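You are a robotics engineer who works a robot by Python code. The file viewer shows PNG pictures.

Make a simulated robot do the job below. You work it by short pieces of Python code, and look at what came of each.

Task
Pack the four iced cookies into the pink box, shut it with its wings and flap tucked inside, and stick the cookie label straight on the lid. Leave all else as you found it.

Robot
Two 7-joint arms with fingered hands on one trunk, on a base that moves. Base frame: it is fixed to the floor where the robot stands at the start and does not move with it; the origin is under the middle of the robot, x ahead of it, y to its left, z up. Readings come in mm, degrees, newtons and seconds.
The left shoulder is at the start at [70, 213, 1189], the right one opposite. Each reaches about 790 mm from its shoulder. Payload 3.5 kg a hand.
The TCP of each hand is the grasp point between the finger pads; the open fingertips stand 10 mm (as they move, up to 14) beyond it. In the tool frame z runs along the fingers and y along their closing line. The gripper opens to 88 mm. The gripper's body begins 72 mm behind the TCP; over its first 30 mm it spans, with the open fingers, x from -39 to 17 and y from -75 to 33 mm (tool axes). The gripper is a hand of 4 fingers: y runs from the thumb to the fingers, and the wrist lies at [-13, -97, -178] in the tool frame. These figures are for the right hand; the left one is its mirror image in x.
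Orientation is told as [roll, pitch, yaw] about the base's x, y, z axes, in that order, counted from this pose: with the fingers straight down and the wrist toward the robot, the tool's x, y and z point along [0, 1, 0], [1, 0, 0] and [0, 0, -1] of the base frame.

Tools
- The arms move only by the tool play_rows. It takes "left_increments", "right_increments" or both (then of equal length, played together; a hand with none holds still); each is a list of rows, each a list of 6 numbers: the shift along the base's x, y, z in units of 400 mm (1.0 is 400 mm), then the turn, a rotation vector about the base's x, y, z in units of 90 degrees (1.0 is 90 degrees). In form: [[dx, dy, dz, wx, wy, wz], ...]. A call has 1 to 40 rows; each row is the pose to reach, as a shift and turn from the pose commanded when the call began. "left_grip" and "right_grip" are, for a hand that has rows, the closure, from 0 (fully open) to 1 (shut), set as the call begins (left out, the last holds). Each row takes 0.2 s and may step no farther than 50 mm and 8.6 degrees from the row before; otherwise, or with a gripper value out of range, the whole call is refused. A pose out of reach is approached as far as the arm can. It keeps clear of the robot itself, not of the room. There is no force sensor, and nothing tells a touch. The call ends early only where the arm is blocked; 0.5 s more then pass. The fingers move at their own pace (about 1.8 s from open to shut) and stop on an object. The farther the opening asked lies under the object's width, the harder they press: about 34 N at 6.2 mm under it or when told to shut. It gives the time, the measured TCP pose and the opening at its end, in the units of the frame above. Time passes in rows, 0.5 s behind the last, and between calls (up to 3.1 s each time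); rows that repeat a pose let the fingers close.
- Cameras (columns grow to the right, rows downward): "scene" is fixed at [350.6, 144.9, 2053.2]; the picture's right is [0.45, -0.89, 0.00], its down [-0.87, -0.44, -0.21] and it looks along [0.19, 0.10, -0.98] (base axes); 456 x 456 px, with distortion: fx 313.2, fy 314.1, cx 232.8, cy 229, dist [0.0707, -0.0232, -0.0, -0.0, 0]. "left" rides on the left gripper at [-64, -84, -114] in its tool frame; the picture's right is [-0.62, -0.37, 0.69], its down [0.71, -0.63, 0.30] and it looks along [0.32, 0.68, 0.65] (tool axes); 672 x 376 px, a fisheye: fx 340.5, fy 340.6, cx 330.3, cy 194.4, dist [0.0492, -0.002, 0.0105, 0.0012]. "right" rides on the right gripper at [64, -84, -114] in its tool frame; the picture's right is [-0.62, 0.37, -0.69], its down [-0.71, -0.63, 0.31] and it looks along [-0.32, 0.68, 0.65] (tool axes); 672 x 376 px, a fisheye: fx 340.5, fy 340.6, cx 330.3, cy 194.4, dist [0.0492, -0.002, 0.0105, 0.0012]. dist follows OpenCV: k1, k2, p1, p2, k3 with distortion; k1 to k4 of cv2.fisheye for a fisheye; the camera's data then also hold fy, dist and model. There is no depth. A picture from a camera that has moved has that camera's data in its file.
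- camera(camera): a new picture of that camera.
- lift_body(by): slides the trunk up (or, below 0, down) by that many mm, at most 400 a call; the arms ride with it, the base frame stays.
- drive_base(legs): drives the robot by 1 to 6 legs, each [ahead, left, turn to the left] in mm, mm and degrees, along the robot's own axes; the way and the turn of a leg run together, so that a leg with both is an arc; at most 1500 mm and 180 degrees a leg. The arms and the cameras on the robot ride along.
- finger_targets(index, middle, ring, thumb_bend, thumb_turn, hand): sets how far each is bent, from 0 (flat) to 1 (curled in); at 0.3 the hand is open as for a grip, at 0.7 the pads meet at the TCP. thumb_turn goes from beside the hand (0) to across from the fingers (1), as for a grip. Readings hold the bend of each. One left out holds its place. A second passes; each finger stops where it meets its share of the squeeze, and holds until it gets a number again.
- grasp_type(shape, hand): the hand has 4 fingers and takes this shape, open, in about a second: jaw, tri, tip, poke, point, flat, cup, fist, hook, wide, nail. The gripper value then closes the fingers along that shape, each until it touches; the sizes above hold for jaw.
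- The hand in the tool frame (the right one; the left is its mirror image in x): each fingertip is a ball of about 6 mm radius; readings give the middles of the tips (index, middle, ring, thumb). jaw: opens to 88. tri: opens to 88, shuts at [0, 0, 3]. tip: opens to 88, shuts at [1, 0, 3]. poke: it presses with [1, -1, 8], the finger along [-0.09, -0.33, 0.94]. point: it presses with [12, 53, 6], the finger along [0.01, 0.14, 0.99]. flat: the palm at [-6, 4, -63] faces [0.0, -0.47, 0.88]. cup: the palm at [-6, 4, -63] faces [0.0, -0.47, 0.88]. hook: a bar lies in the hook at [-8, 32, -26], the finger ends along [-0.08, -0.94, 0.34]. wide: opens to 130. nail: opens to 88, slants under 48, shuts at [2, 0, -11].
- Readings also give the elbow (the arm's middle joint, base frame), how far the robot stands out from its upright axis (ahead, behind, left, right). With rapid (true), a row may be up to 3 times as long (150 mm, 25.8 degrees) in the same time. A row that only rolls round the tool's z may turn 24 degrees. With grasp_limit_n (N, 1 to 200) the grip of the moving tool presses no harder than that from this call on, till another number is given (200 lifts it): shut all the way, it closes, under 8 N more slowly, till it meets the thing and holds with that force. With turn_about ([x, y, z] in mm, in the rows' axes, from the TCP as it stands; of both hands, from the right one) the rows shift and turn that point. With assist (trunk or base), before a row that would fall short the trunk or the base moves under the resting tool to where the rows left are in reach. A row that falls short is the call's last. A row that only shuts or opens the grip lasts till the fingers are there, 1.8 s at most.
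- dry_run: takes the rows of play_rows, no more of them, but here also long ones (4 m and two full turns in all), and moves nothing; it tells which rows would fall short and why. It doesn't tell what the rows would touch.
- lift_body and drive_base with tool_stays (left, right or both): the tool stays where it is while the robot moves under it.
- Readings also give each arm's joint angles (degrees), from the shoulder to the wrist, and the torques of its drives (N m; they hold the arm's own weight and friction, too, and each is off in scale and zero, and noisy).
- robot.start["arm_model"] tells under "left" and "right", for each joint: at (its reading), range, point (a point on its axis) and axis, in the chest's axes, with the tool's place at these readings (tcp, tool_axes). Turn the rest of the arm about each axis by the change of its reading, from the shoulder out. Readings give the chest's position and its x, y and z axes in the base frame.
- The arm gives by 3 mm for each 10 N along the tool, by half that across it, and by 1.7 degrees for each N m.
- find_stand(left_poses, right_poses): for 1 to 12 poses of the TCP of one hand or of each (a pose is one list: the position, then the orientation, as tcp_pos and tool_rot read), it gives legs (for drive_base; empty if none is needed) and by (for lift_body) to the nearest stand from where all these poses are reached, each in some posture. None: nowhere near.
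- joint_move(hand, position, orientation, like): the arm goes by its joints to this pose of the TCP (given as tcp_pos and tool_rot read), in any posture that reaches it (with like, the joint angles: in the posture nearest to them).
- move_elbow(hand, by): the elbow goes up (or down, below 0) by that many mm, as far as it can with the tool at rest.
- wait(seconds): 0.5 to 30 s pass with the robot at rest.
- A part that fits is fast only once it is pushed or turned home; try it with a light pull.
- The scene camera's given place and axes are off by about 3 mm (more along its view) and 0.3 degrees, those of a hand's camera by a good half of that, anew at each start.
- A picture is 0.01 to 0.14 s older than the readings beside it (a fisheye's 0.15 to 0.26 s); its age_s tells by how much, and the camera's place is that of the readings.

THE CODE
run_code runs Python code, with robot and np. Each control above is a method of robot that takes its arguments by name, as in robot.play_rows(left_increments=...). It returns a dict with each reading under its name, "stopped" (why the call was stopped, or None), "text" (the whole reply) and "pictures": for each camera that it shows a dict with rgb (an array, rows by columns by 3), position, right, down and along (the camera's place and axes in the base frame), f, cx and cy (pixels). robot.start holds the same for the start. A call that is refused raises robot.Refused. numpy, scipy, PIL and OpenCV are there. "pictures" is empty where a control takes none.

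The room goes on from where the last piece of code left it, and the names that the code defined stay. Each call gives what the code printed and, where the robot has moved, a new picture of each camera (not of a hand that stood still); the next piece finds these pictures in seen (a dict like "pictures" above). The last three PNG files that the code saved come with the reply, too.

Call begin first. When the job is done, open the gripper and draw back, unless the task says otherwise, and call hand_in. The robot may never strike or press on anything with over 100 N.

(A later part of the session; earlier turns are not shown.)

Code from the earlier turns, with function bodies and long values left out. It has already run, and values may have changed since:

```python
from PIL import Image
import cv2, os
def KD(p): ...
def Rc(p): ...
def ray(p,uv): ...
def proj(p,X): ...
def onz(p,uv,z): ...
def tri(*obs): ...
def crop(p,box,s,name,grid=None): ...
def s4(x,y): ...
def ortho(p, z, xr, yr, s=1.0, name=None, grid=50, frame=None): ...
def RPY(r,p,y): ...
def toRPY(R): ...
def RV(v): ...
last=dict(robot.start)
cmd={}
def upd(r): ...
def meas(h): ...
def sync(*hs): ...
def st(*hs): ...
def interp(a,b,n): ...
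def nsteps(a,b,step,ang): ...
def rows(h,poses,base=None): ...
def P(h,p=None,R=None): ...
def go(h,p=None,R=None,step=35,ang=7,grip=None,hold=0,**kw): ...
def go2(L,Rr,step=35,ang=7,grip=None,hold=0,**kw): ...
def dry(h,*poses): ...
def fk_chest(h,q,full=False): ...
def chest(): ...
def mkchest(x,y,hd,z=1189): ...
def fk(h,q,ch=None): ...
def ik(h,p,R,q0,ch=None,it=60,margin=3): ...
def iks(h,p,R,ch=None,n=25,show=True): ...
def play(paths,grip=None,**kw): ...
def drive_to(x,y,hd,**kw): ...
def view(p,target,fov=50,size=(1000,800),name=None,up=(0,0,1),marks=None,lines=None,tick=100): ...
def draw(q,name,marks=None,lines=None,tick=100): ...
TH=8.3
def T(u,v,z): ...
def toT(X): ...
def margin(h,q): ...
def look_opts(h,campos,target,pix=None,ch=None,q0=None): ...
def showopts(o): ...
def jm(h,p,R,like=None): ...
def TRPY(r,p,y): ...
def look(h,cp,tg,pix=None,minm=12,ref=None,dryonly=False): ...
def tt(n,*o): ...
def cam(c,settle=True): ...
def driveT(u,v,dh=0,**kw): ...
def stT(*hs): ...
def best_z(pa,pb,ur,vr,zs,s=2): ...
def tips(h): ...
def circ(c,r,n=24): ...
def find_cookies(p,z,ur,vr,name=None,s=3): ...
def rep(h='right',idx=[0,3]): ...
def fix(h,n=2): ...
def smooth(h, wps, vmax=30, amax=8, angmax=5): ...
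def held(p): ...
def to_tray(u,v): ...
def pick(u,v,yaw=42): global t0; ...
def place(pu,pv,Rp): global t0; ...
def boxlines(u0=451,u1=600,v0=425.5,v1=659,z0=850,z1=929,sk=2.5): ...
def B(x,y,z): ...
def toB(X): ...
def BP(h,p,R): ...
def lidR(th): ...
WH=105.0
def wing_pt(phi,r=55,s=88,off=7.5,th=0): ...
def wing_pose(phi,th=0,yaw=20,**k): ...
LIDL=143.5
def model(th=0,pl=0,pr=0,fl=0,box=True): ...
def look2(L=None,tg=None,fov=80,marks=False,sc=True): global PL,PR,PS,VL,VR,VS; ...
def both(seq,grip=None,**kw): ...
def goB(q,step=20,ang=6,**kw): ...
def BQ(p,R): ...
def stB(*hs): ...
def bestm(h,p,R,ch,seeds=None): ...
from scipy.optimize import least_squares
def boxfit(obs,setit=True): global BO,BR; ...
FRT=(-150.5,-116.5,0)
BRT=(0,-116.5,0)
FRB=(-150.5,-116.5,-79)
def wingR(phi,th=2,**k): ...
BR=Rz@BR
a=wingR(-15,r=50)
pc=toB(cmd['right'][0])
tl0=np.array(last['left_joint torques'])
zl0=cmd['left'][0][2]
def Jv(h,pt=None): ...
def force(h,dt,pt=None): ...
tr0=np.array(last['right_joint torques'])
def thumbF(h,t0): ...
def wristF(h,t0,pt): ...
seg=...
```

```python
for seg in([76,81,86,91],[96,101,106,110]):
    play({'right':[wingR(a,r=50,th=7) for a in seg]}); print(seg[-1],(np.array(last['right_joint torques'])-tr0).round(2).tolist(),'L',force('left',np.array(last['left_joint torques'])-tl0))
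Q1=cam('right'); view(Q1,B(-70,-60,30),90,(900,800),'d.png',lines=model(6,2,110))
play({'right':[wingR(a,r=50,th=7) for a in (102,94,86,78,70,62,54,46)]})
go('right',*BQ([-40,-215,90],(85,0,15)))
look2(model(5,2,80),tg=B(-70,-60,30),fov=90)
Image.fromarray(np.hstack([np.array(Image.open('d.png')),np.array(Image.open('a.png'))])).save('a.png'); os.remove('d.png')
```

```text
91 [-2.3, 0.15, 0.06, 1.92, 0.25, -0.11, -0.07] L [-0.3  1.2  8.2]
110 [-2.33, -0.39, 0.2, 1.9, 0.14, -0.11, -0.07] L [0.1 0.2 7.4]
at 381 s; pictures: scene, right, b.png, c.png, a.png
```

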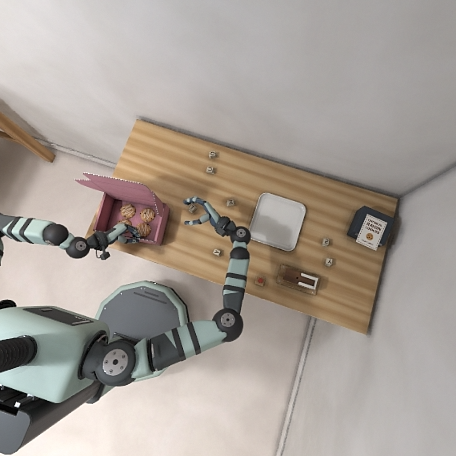

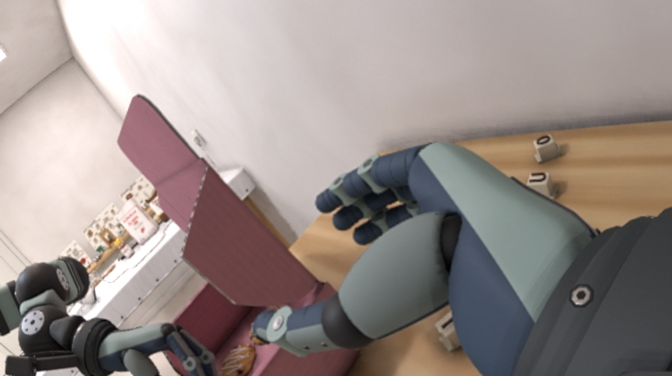

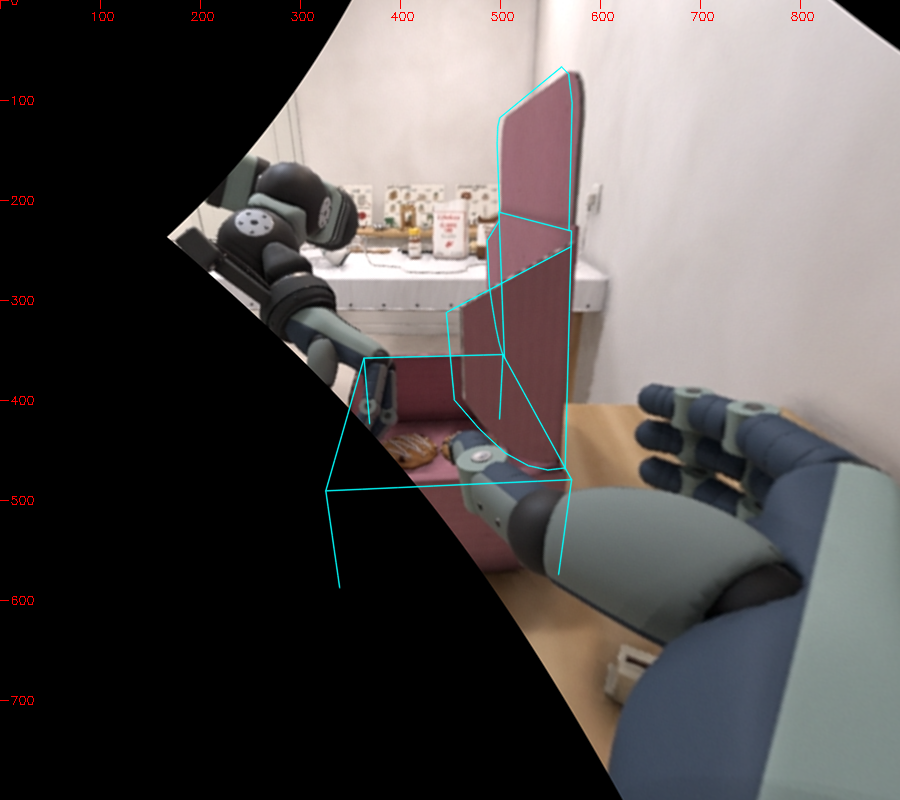

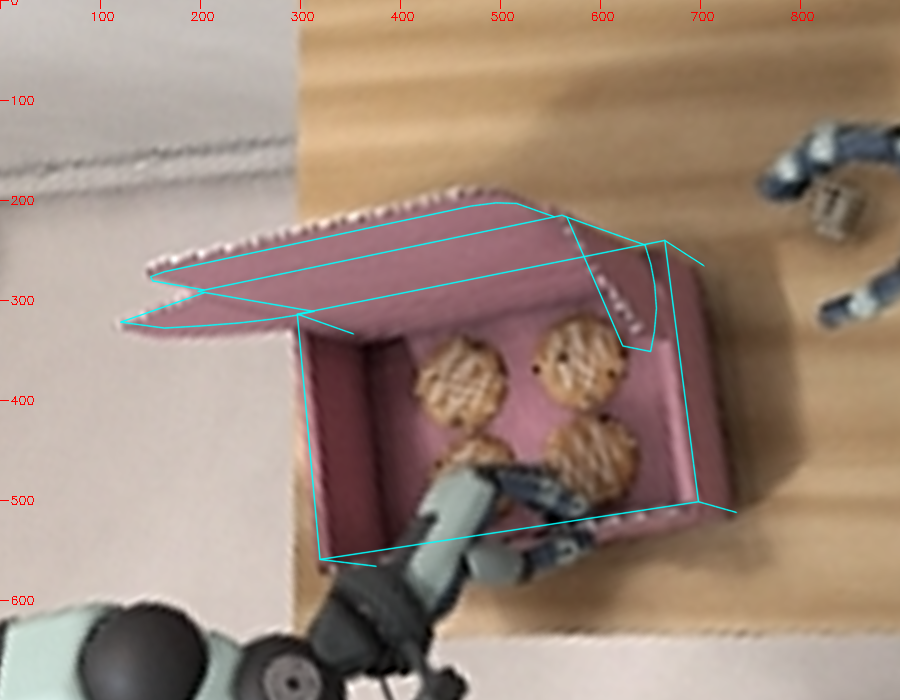

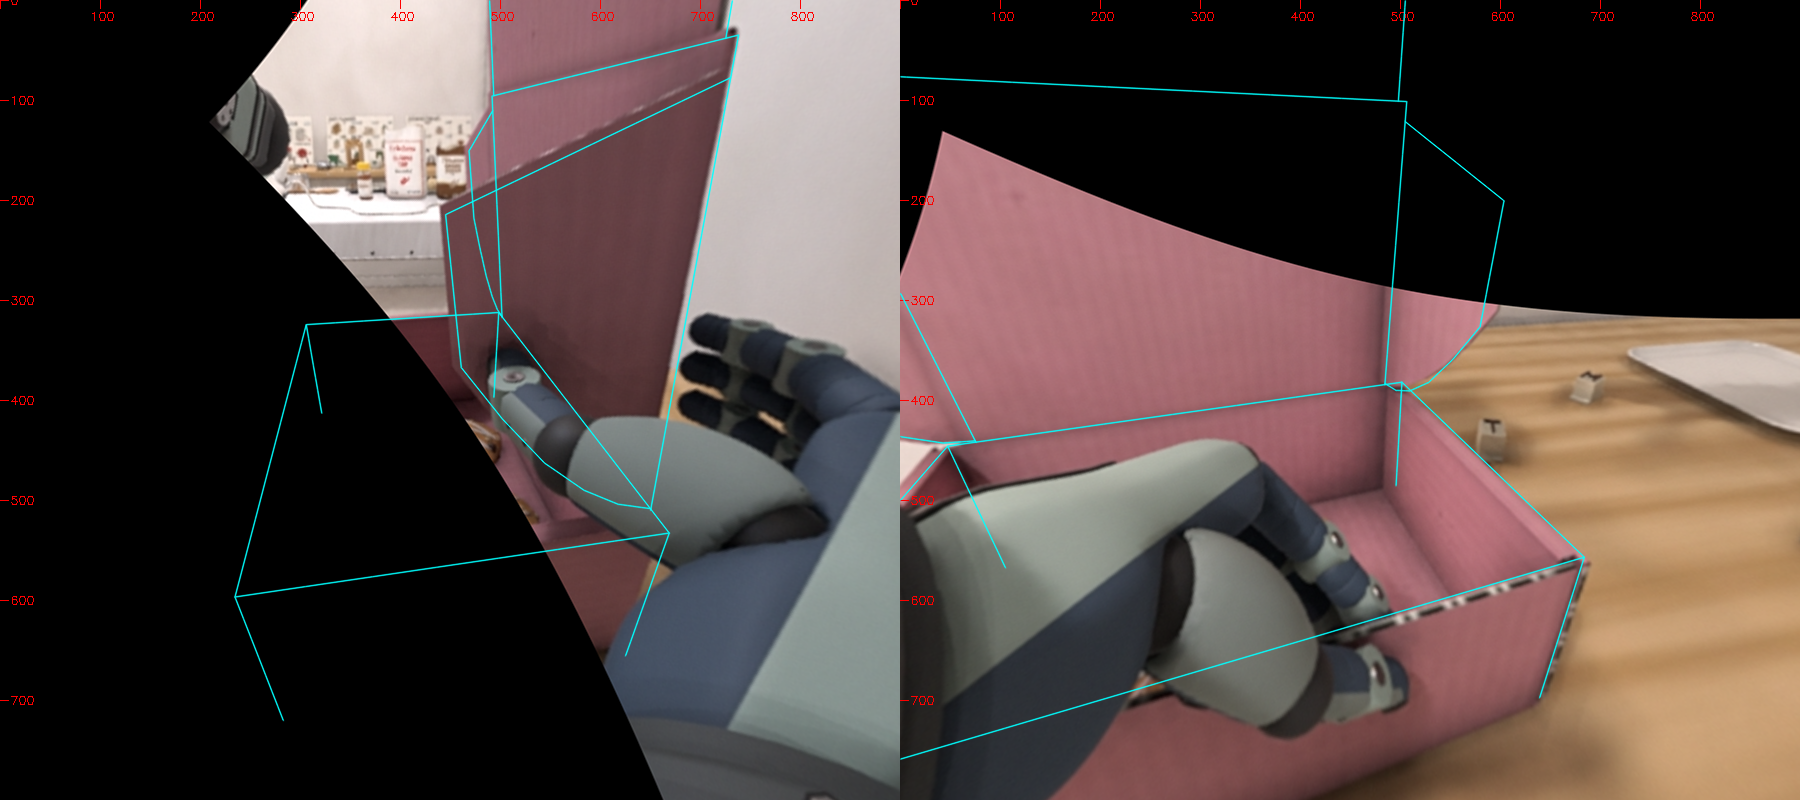

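```python
go('left',np.r_[cmd['left'][0][:2],zl0],step=3)
go('left',grip=0.6,hold=3)
go('left',*BQ([-149,-41,45],BR.T@cmd['left'][1]),step=15)
play({'left':smooth('left',[BQ([-165,100,90],(-45,0,-15)),BQ([-130,250,110],(-70,0,-15))],vmax=35,angmax=6)})
def flap_pose(psi,r=52,y=81,th=3.5,hand=None):
    a=np.radians(psi); hand=psi if hand is None else hand
    return lidR(th)@np.array([-1.5-r*np.sin(a),-y,LIDL+r*np.cos(a)]), lidR(th+hand)@RPY(90,0,0)
for bu,bv in((43,535),(20,535),(20,570),(0,540)):
    b=T(bu,bv,0); ch=mkchest(b[0],b[1],TH,1172); out=[round(bestm('right',*BQ([-149,41,-14],(40,0,0)),ch)[0])]
    for psi,hd in((0,10),(50,50),(110,85)): out.append(round(bestm('left',*BP('left',*flap_pose(psi,hand=hd)),ch)[0]))
    for phi in(-15,110): out.append(round(bestm('left',*BP('left',*wing_pose(phi,yaw=3,s=68,r=50)),ch)[0]))
    print(bu,bv,out)
look2(model(3.5,2,70),tg=B(-70,0,50),fov=90)
```

```text
43 535 [16, 31, 39, 23, 56, 42]
20 535 [20, 37, 43, 24, 55, 47]
20 570 [18, 36, 44, 28, 56, 47]
0 540 [24, 42, 44, 25, 56, 52]
at 389 s; pictures: scene, left, a.png, b.png, c.png
```

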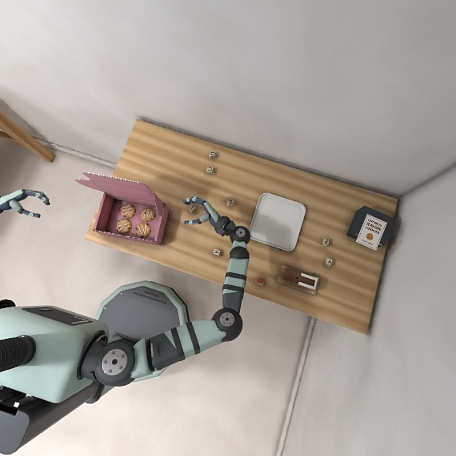

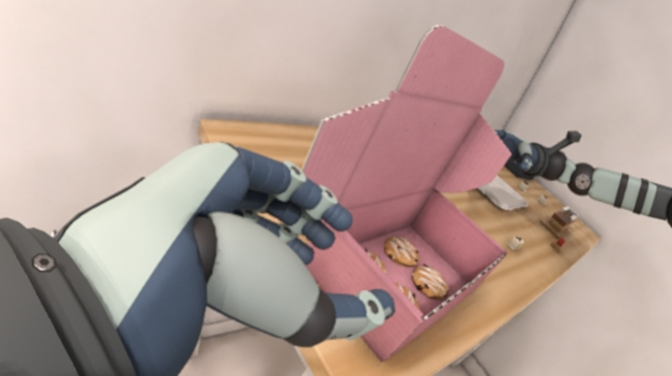

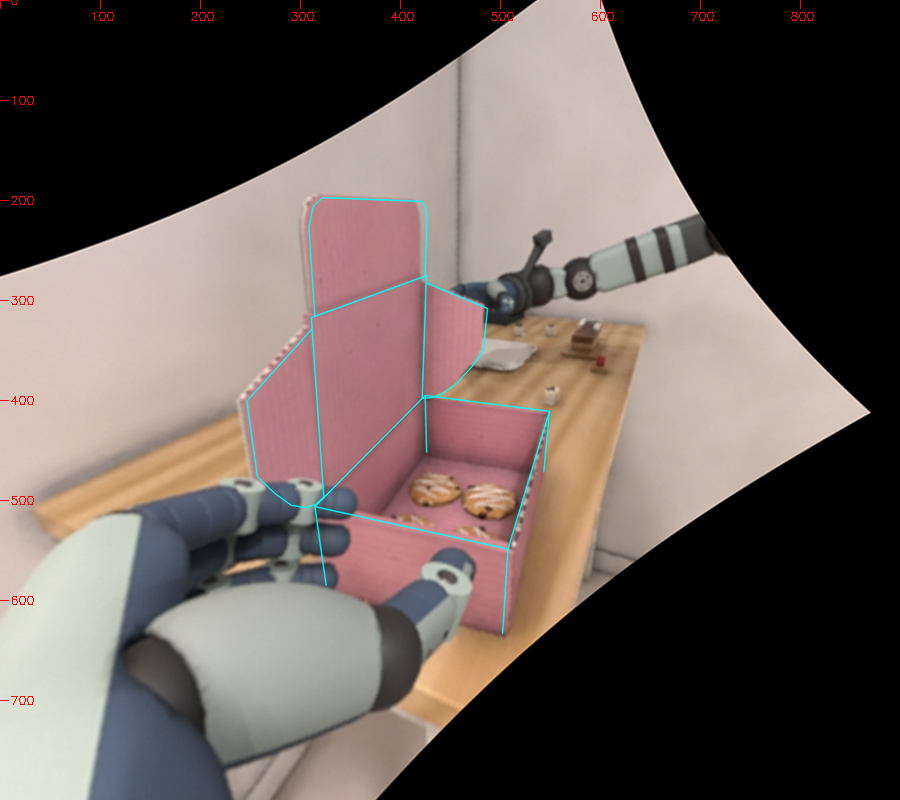

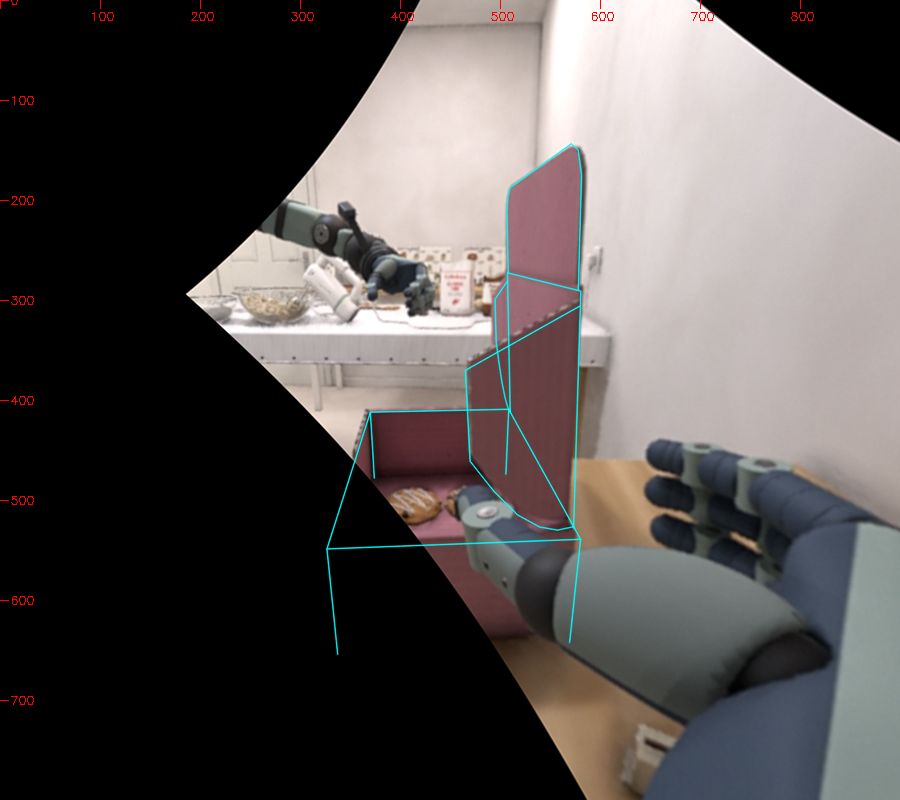

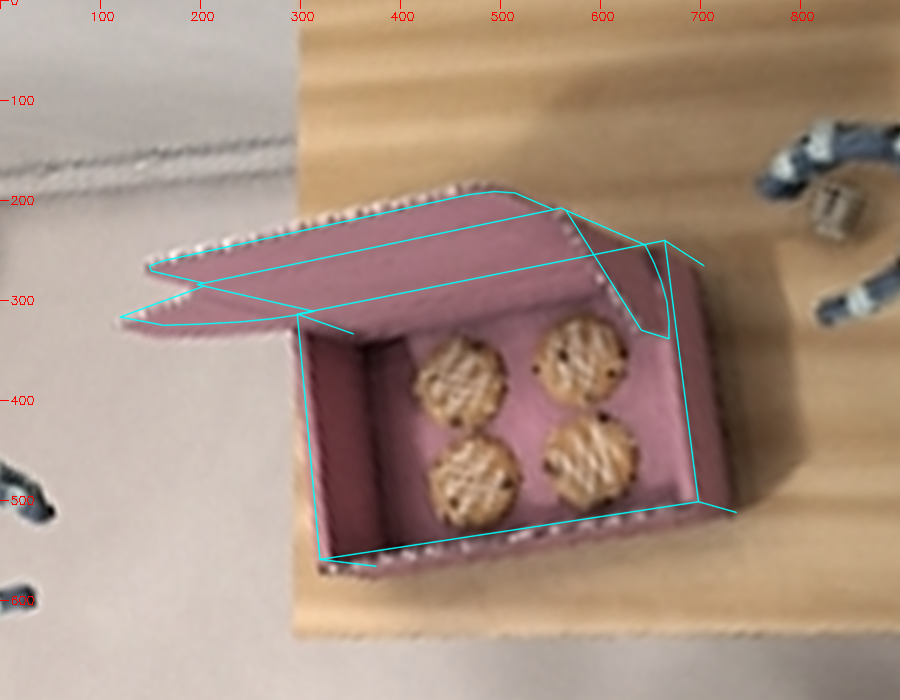

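```python
driveT(20,555)
w=[BQ([-130,-215,110],(70,0,15)),BQ([-175,-100,85],(45,0,8)),BQ([-149.5,41,40],(40,0,0))]
r=dry('right',*w)
if 'every row' in r['text']:
    play({'right':smooth('right',w,vmax=35,angmax=6)},{'right':0.58}); fix('right'); stB('right')
    go('right',*BQ([-149.5,41,-14],(40,0,0)),step=12)
    go('right',grip=1.0,hold=6,grasp_limit_n=12); stB('right'); print(last['right_fingertips'])
    look2(model(3,2,71),tg=B(-70,40,40),fov=90)
```

```text
base [-62.5, 552.5, 8.6]
baseT [ 17.9 555.7] 0.29999999999999893
every row is in reach
right fingertips at the last pose, as now bent (base frame): [[393.0, 648.0, 970.0], [397.0, 638.0, 961.0], [402.0, 626.0, 955.0], [325.0, 625.0, 968.0]]
right B [-150.9   41.    40.2] [40.2  0.1 -0.2] w 36.3 err [-1.4 -0.   0.2] q [103.  39.  68. 130.  28.  33.  -8.] tq [11.67, 0.53, 5.98, 0.48, -0.98, 0.35, -0.08]
right B [-151.    41.6  -13.3] [40.2  0.  -0.2] w 0.0 err [-1.5  0.6  0.7] q [ 93.  39.  63. 126.  17.  37. -21.] tq [12.58, 0.4, 6.54, 1.17, -1.05, 0.19, 0.04]
[[5.2, 2.9, 2.4], [-9.1, 4.2, 3.5], [-22.6, 3.9, 0.3], [-0.2, -8.6, 2.5]]
at 401 s; pictures: scene, right, left, a.png, b.png, c.png
```

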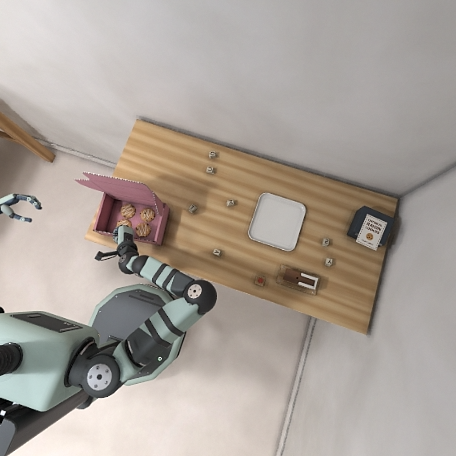

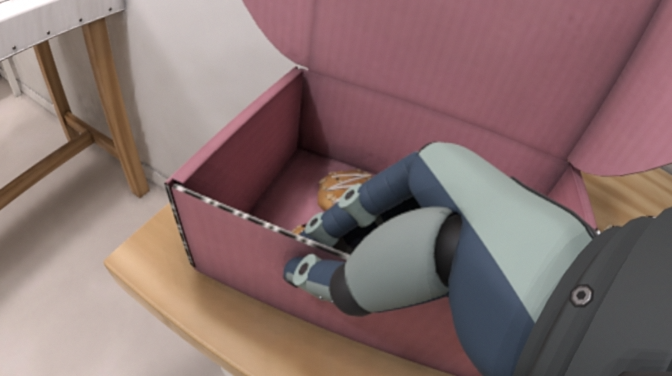

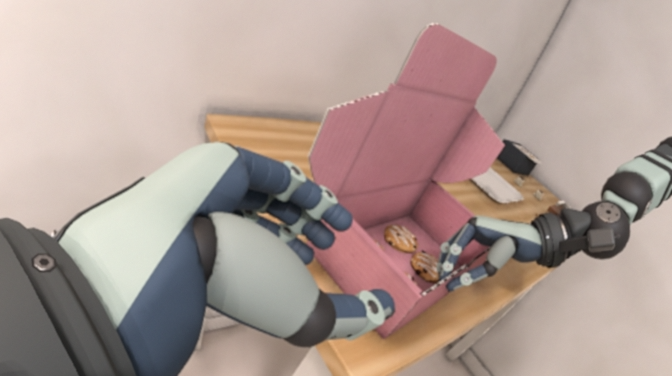

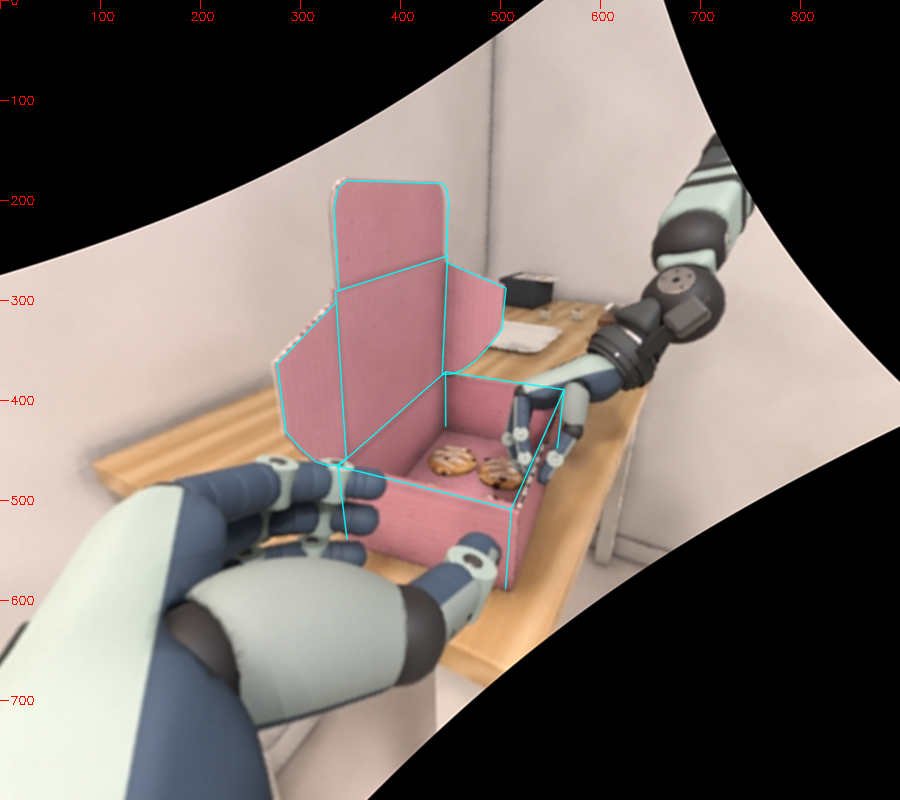

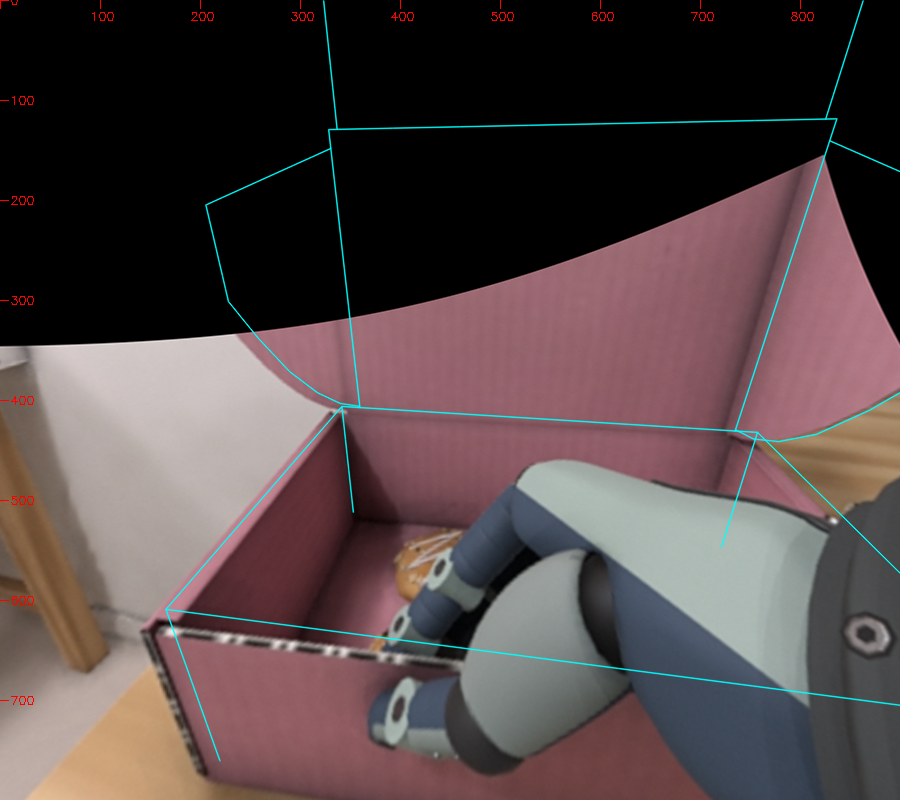

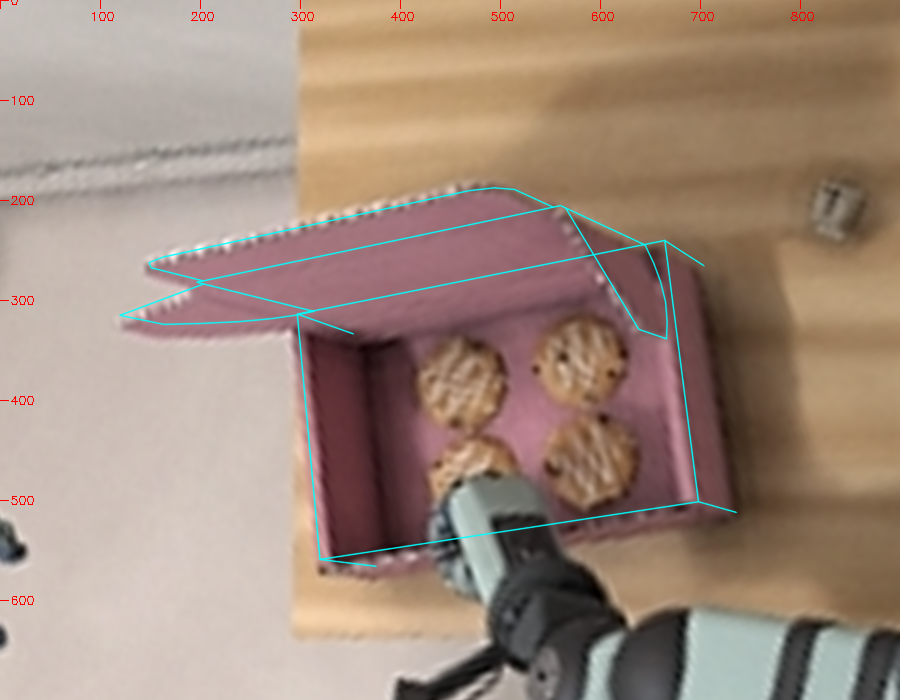

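```python
tr0=np.array(last['right_joint torques']); zr0=cmd['right'][0][2]
for dz in(3,5):
    go('right',np.r_[cmd['right'][0][:2],zr0-dz],step=3,hold=1); print(dz,force('right',np.array(last['right_joint torques'])-tr0))
upd(robot.grasp_type(shape='tri',hand='left'))
f0=BP('left',*flap_pose(0,hand=10,th=2.5))
w=[(f0[0]+BR@np.array([-30,130,0]),f0[1]),(f0[0]+BR@np.array([0,50,0]),f0[1])]
dry('left',*w,f0)
play({'left':smooth('left',w,vmax=35,angmax=6)},{'left':0.6}); fix('left'); stB('left')
PL=cam('left'); view(PL,B(-10,80,190),70,(900,800),'a.png',lines=model(2.5,2,71),marks=list(tips('left'))+[f0[0]]);
```

```text
3 [-1.4 -1.5  5. ]
5 [-3.3 -3.5  9.3]
every row is in reach
left fingertips at the last pose, as now bent (base frame): [[531.0, 719.0, 1141.0], [536.0, 719.0, 1128.0], [473.0, 753.0, 1102.0], [439.0, 696.0, 1113.0]]
left B [ -9.8 131.8 195. ] [-90.2 -12.5   0.1] w 35.4 err [ 0.2  0.8 -0.2] q [ 64.  65. 104. 108. -12.  -7. -22.] tq [7.38, 2.75, 6.06, 1.51, -1.4, -0.25, 0.0]
at 409 s; pictures: scene, left, a.png
```

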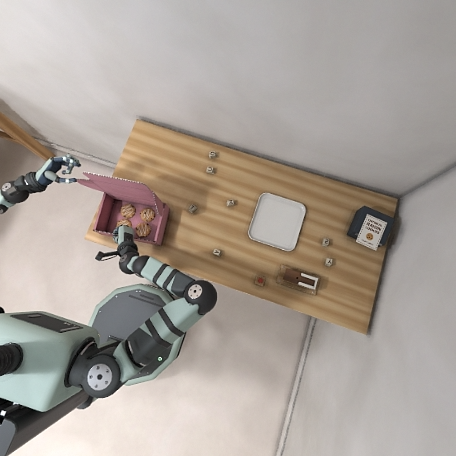

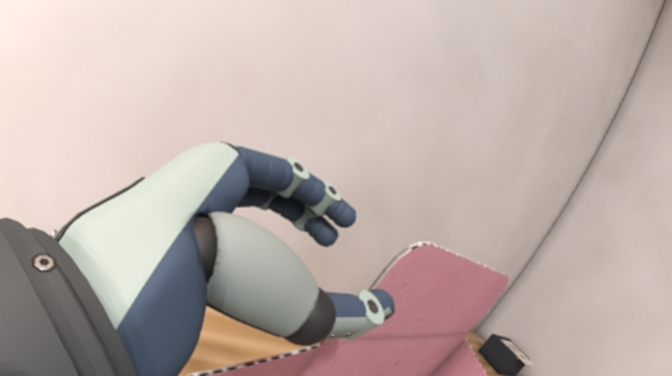

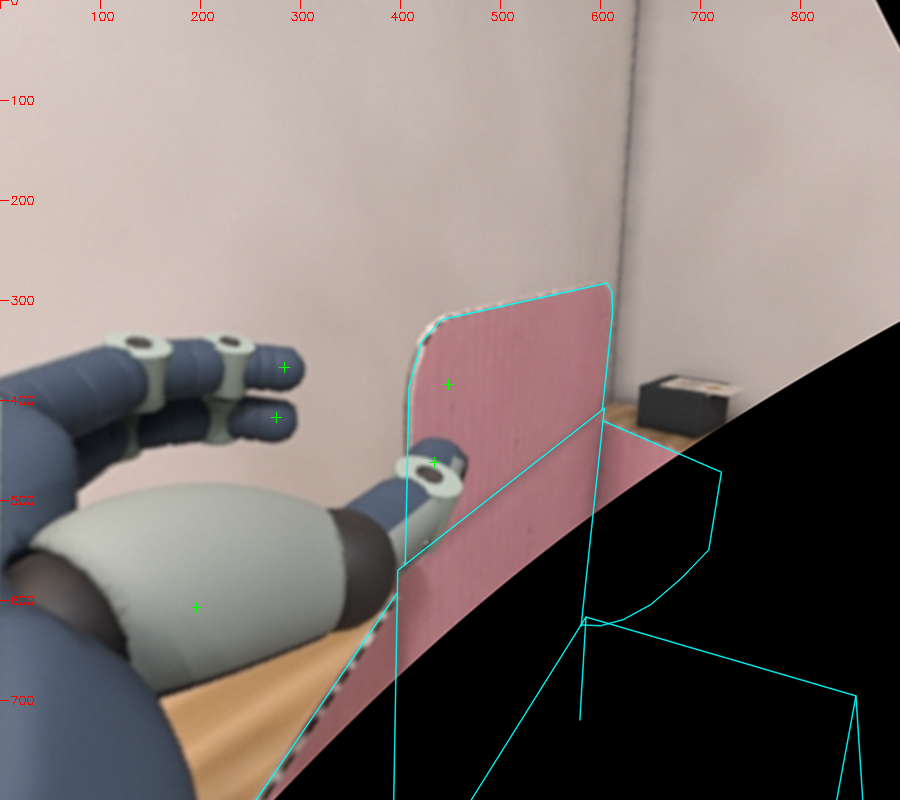

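```python
go('left',*f0,step=12)
go('left',grip=1.0,hold=6,grasp_limit_n=15); stB('left')
def hd(psi): return 10+psi*75/110
play({'left':[BP('left',*flap_pose(a,hand=hd(a),th=2.5)) for a in np.arange(3,46,3)]}); stB('left')
print(force('right',np.array(last['right_joint torques'])-tr0))
look2(model(2.5,2,71,45),tg=B(-40,40,120),fov=100)
```

```text
left B [ -9.5  82.4 192.3] [-90.1 -12.5   0.1] w 0.1 err [ 0.5  1.4 -2.9] q [ 65.  57. 104. 109. -11.   0. -25.] tq [8.57, 1.86, 6.6, 1.63, -1.63, -0.36, 0.04]
left B [-48.2  81.7 184.8] [-90.7 -44.    0.6] w 0.1 err [-2.1  0.7  6.4] q [ 56.  54. 101. 105. -33. -16. -56.] tq [3.99, 3.35, 1.09, -0.79, 1.14, 0.83, -0.62]
[1.2 1.8 5.5]
at 417 s; pictures: scene, left, a.png, b.png, c.png
```

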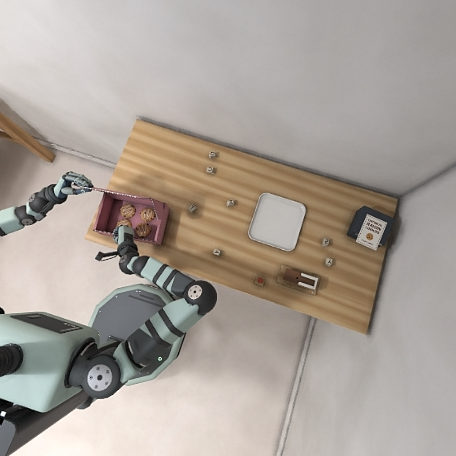

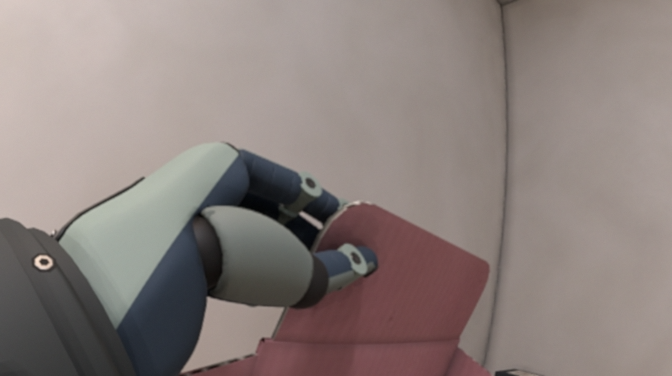

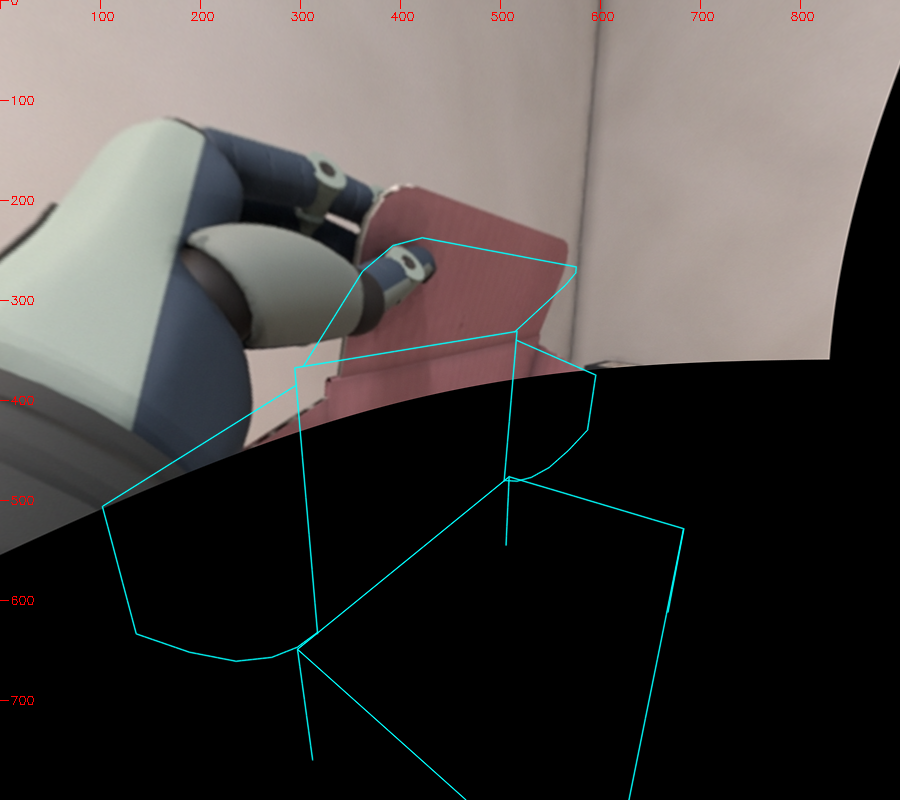

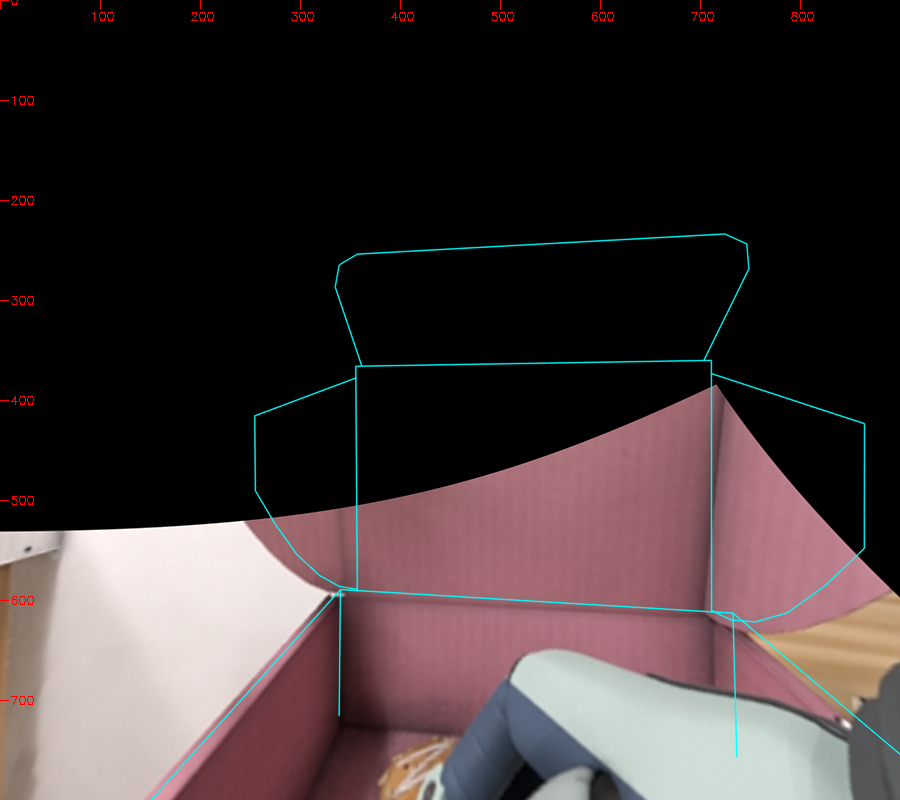

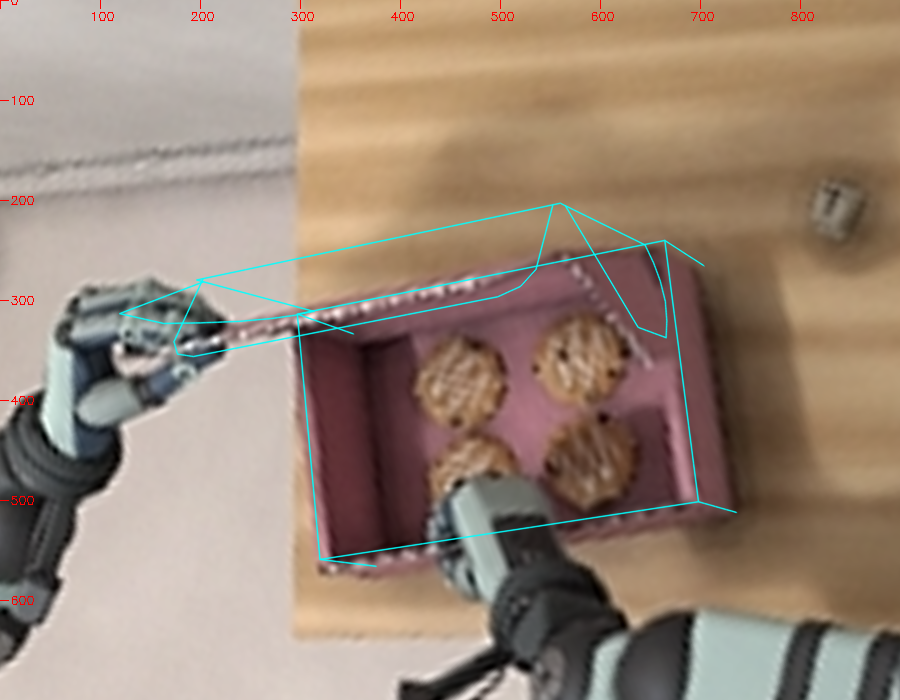

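```python
def LP(th,y,s,x=-1.5): return lidR(th)@np.array([x,y,s])
def FP(th,psi,y,r): a=np.radians(psi); return lidR(th)@np.array([-1.5-r*np.sin(a),y,LIDL+r*np.cos(a)])
def WP(th,phi,sg,r,s): a=np.radians(phi); return lidR(th)@np.array([-1.5-r*np.sin(a),sg*(WH+r*np.cos(a)),s])
def angfit(obs,x0):
    f=lambda x:np.concatenate([np.cross(ray(c,uv),B(*m(x))-c['position']) for c,uv,m in obs])
    s=least_squares(f,x0); print(s.x,np.linalg.norm(s.fun.reshape(-1,3),axis=1)); return s.x
angfit([(VL,(327,379),lambda x:LP(x[0],105,LIDL)),(VL,(538,333),lambda x:LP(x[0],-105,LIDL)),(VL,(412,185),lambda x:FP(x[0],x[1],84,72)),(VL,(563,239),lambda x:FP(x[0],x[1],-84,72))],[10,5])
print(last['left_fingertips'])
tl_load=np.array(last['left_joint torques'])
go('left',cmd['left'][0]+np.array([0,0,8.]),step=3); stB('left'); print(force('left',tl_load-np.array(last['left_joint torques'])))
```

```text
[10.   9.8] [0.7 1.7 3.6 2.7]
[[-9.1, 9.7, 3.8], [7.4, 3.0, 2.6], [21.4, -4.9, -55.6], [-4.8, -3.1, 1.9]]
left B [-45.   82.2 186.5] [-90.1 -43.2   0.1] w 0.1 err [1.1 1.2 0.1] q [ 57.  54. 101. 106. -32. -16. -55.] tq [7.95, 3.08, 4.63, 1.99, -0.73, -0.1, -0.11]
[-3.3  1.3  7.3]
at 418 s; pictures: scene
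```

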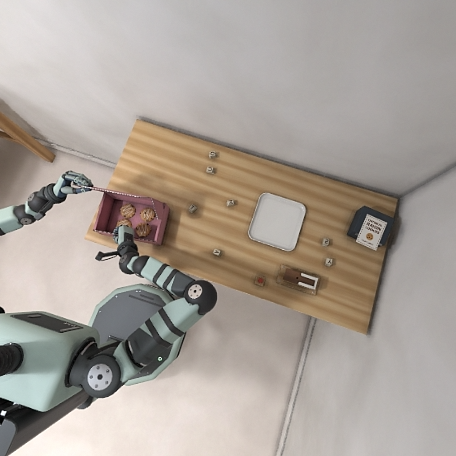

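```python
tl1=np.array(last['left_joint torques'])
def fstate():
    p=cam('left',False); v=view(p,B(-40,40,140),100,(900,800)); return v
go('left',grip=1.0,hold=3,grasp_limit_n=25)
for a in(45,49,53,57,61):
    go('left',*BP('left',*flap_pose(a,hand=hd(a),th=2.5)),step=4,hold=1)
    F=force('left',np.array(last['left_joint torques'])-tl1)
    print(a,toB(meas('left')[0]),((meas('left')[0]-cmd['left'][0])@BR),F,np.array(last['left_fingertips'])[[0,1,3]].tolist())
    if np.linalg.norm(F)>16: break
look2(model(2.5,2,71,a),tg=B(-40,40,120),fov=100)
```

```text
45 [-48.2  80.6 184.1] [-2.2 -0.4  5.7] [-2.8  0.9  6.2] [[-7.4, 8.5, 4.2], [6.5, 3.1, 2.9], [-2.7, -4.0, 2.0]]
49 [-49.8  81.2 182.2] [-1.4  0.2  6.5] [-4.4  1.8  8.7] [[-7.8, 9.3, 4.0], [6.3, 3.0, 3.5], [-3.9, -3.6, 1.5]]
53 [-52.8  81.8 179.7] [-2.2  0.8  6.9] [-4.8 -0.  11.2] [[-7.8, 9.3, 4.0], [7.4, 3.6, 4.2], [-1.8, -2.6, 1.5]]
57 [-54.3  82.5 175.8] [-1.7  1.5  6.1] [-3.8  0.9  8.2] [[-8.6, 6.9, 4.1], [6.0, 5.1, 3.5], [-1.2, -3.0, 2.0]]
61 [-56.6  81.  171.1] [-2.3  0.   4.6] [-2.5 -0.   5. ] [[-9.2, 5.9, 3.3], [6.0, 5.1, 3.5], [0.4, -3.8, 1.5]]
at 425 s; pictures: scene, left, a.png, b.png, c.png
```

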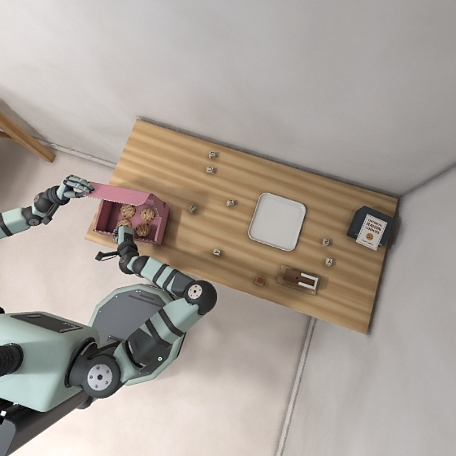

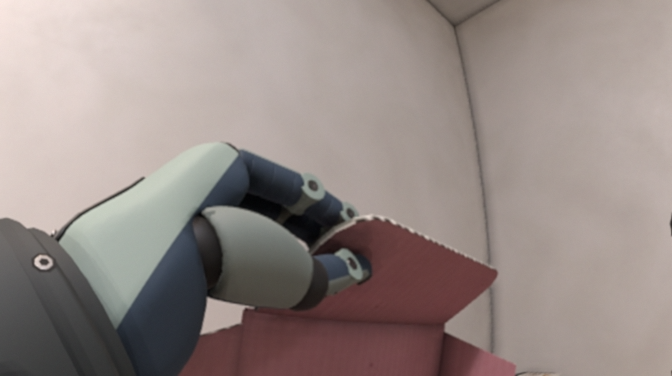

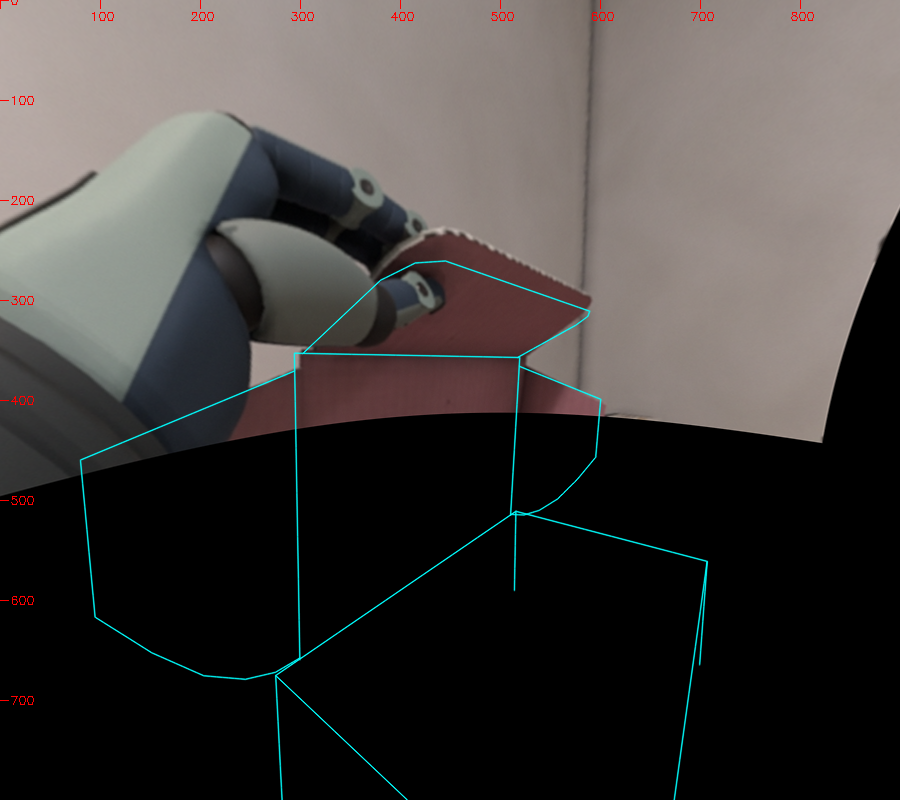

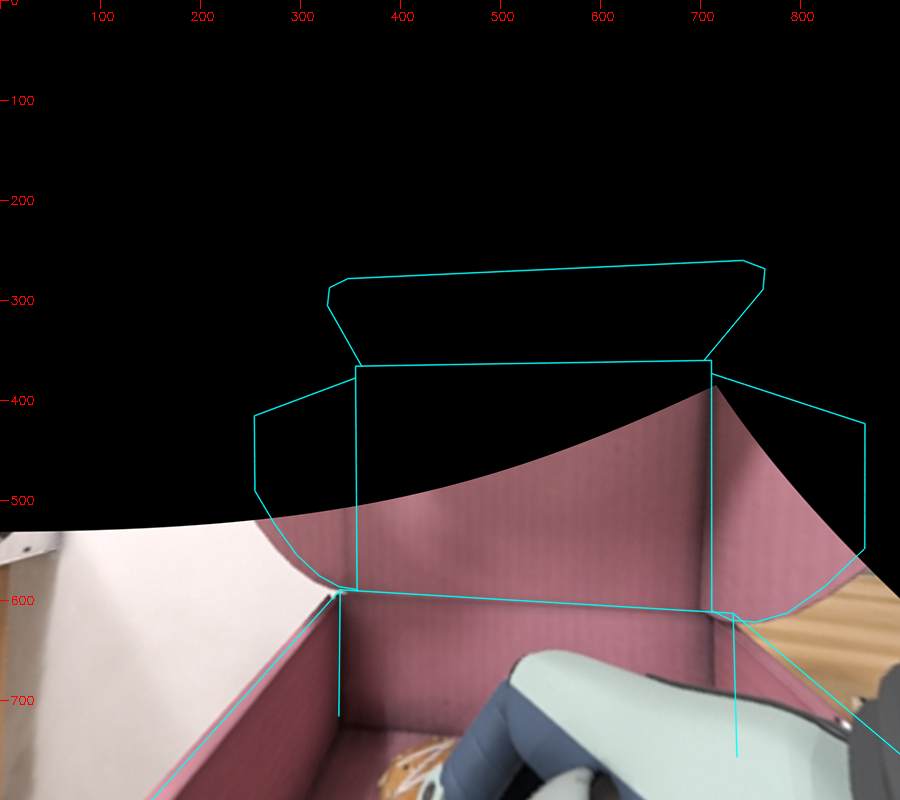

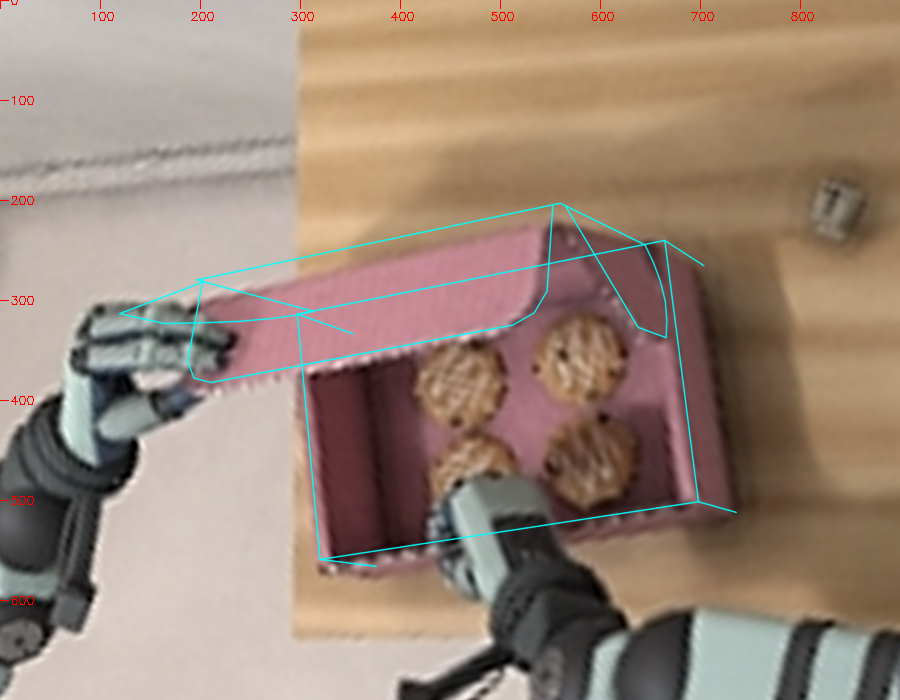

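```python
go('left',grip=1.0,hold=1,grasp_limit_n=12)
for seg in([66,71,76,81],[86,91,96],[101,106,111,114]):
    play({'left':[BP('left',*flap_pose(a,hand=hd(a),th=3,r=51)) for a in seg]})
    print(seg[-1],toB(meas('left')[0]),((meas('left')[0]-cmd['left'][0])@BR),last['left_joint torques'],np.array(last['left_fingertips'])[[0,1,3]].tolist())
look2(model(3,2,71,110),tg=B(-40,40,110),fov=100)
```

```text
81 [-61.4  81.  149.7] [-1.7 -0.   1.1] [6.7, 2.94, 3.25, 0.6, -0.16, 0.29, -0.2] [[-5.7, 4.0, 2.0], [4.9, 6.4, 3.9], [0.5, -4.6, 2.4]]
96 [-58.4  81.8 138. ] [1.  0.8 2.8] [6.94, 2.48, 2.55, 0.22, 0.09, 0.17, 0.04] [[-6.2, 2.8, 2.6], [8.8, 8.5, 4.7], [3.1, -4.7, 2.1]]
114 [-54.6  82.4 122.3] [-0.2  1.4  2.2] [7.39, 2.88, 2.48, 0.98, 0.12, 0.16, -0.06] [[-6.2, 2.8, 2.6], [7.8, 9.4, 4.8], [3.1, -4.7, 2.1]]
at 430 s; pictures: scene, left, a.png, b.png, c.png
```

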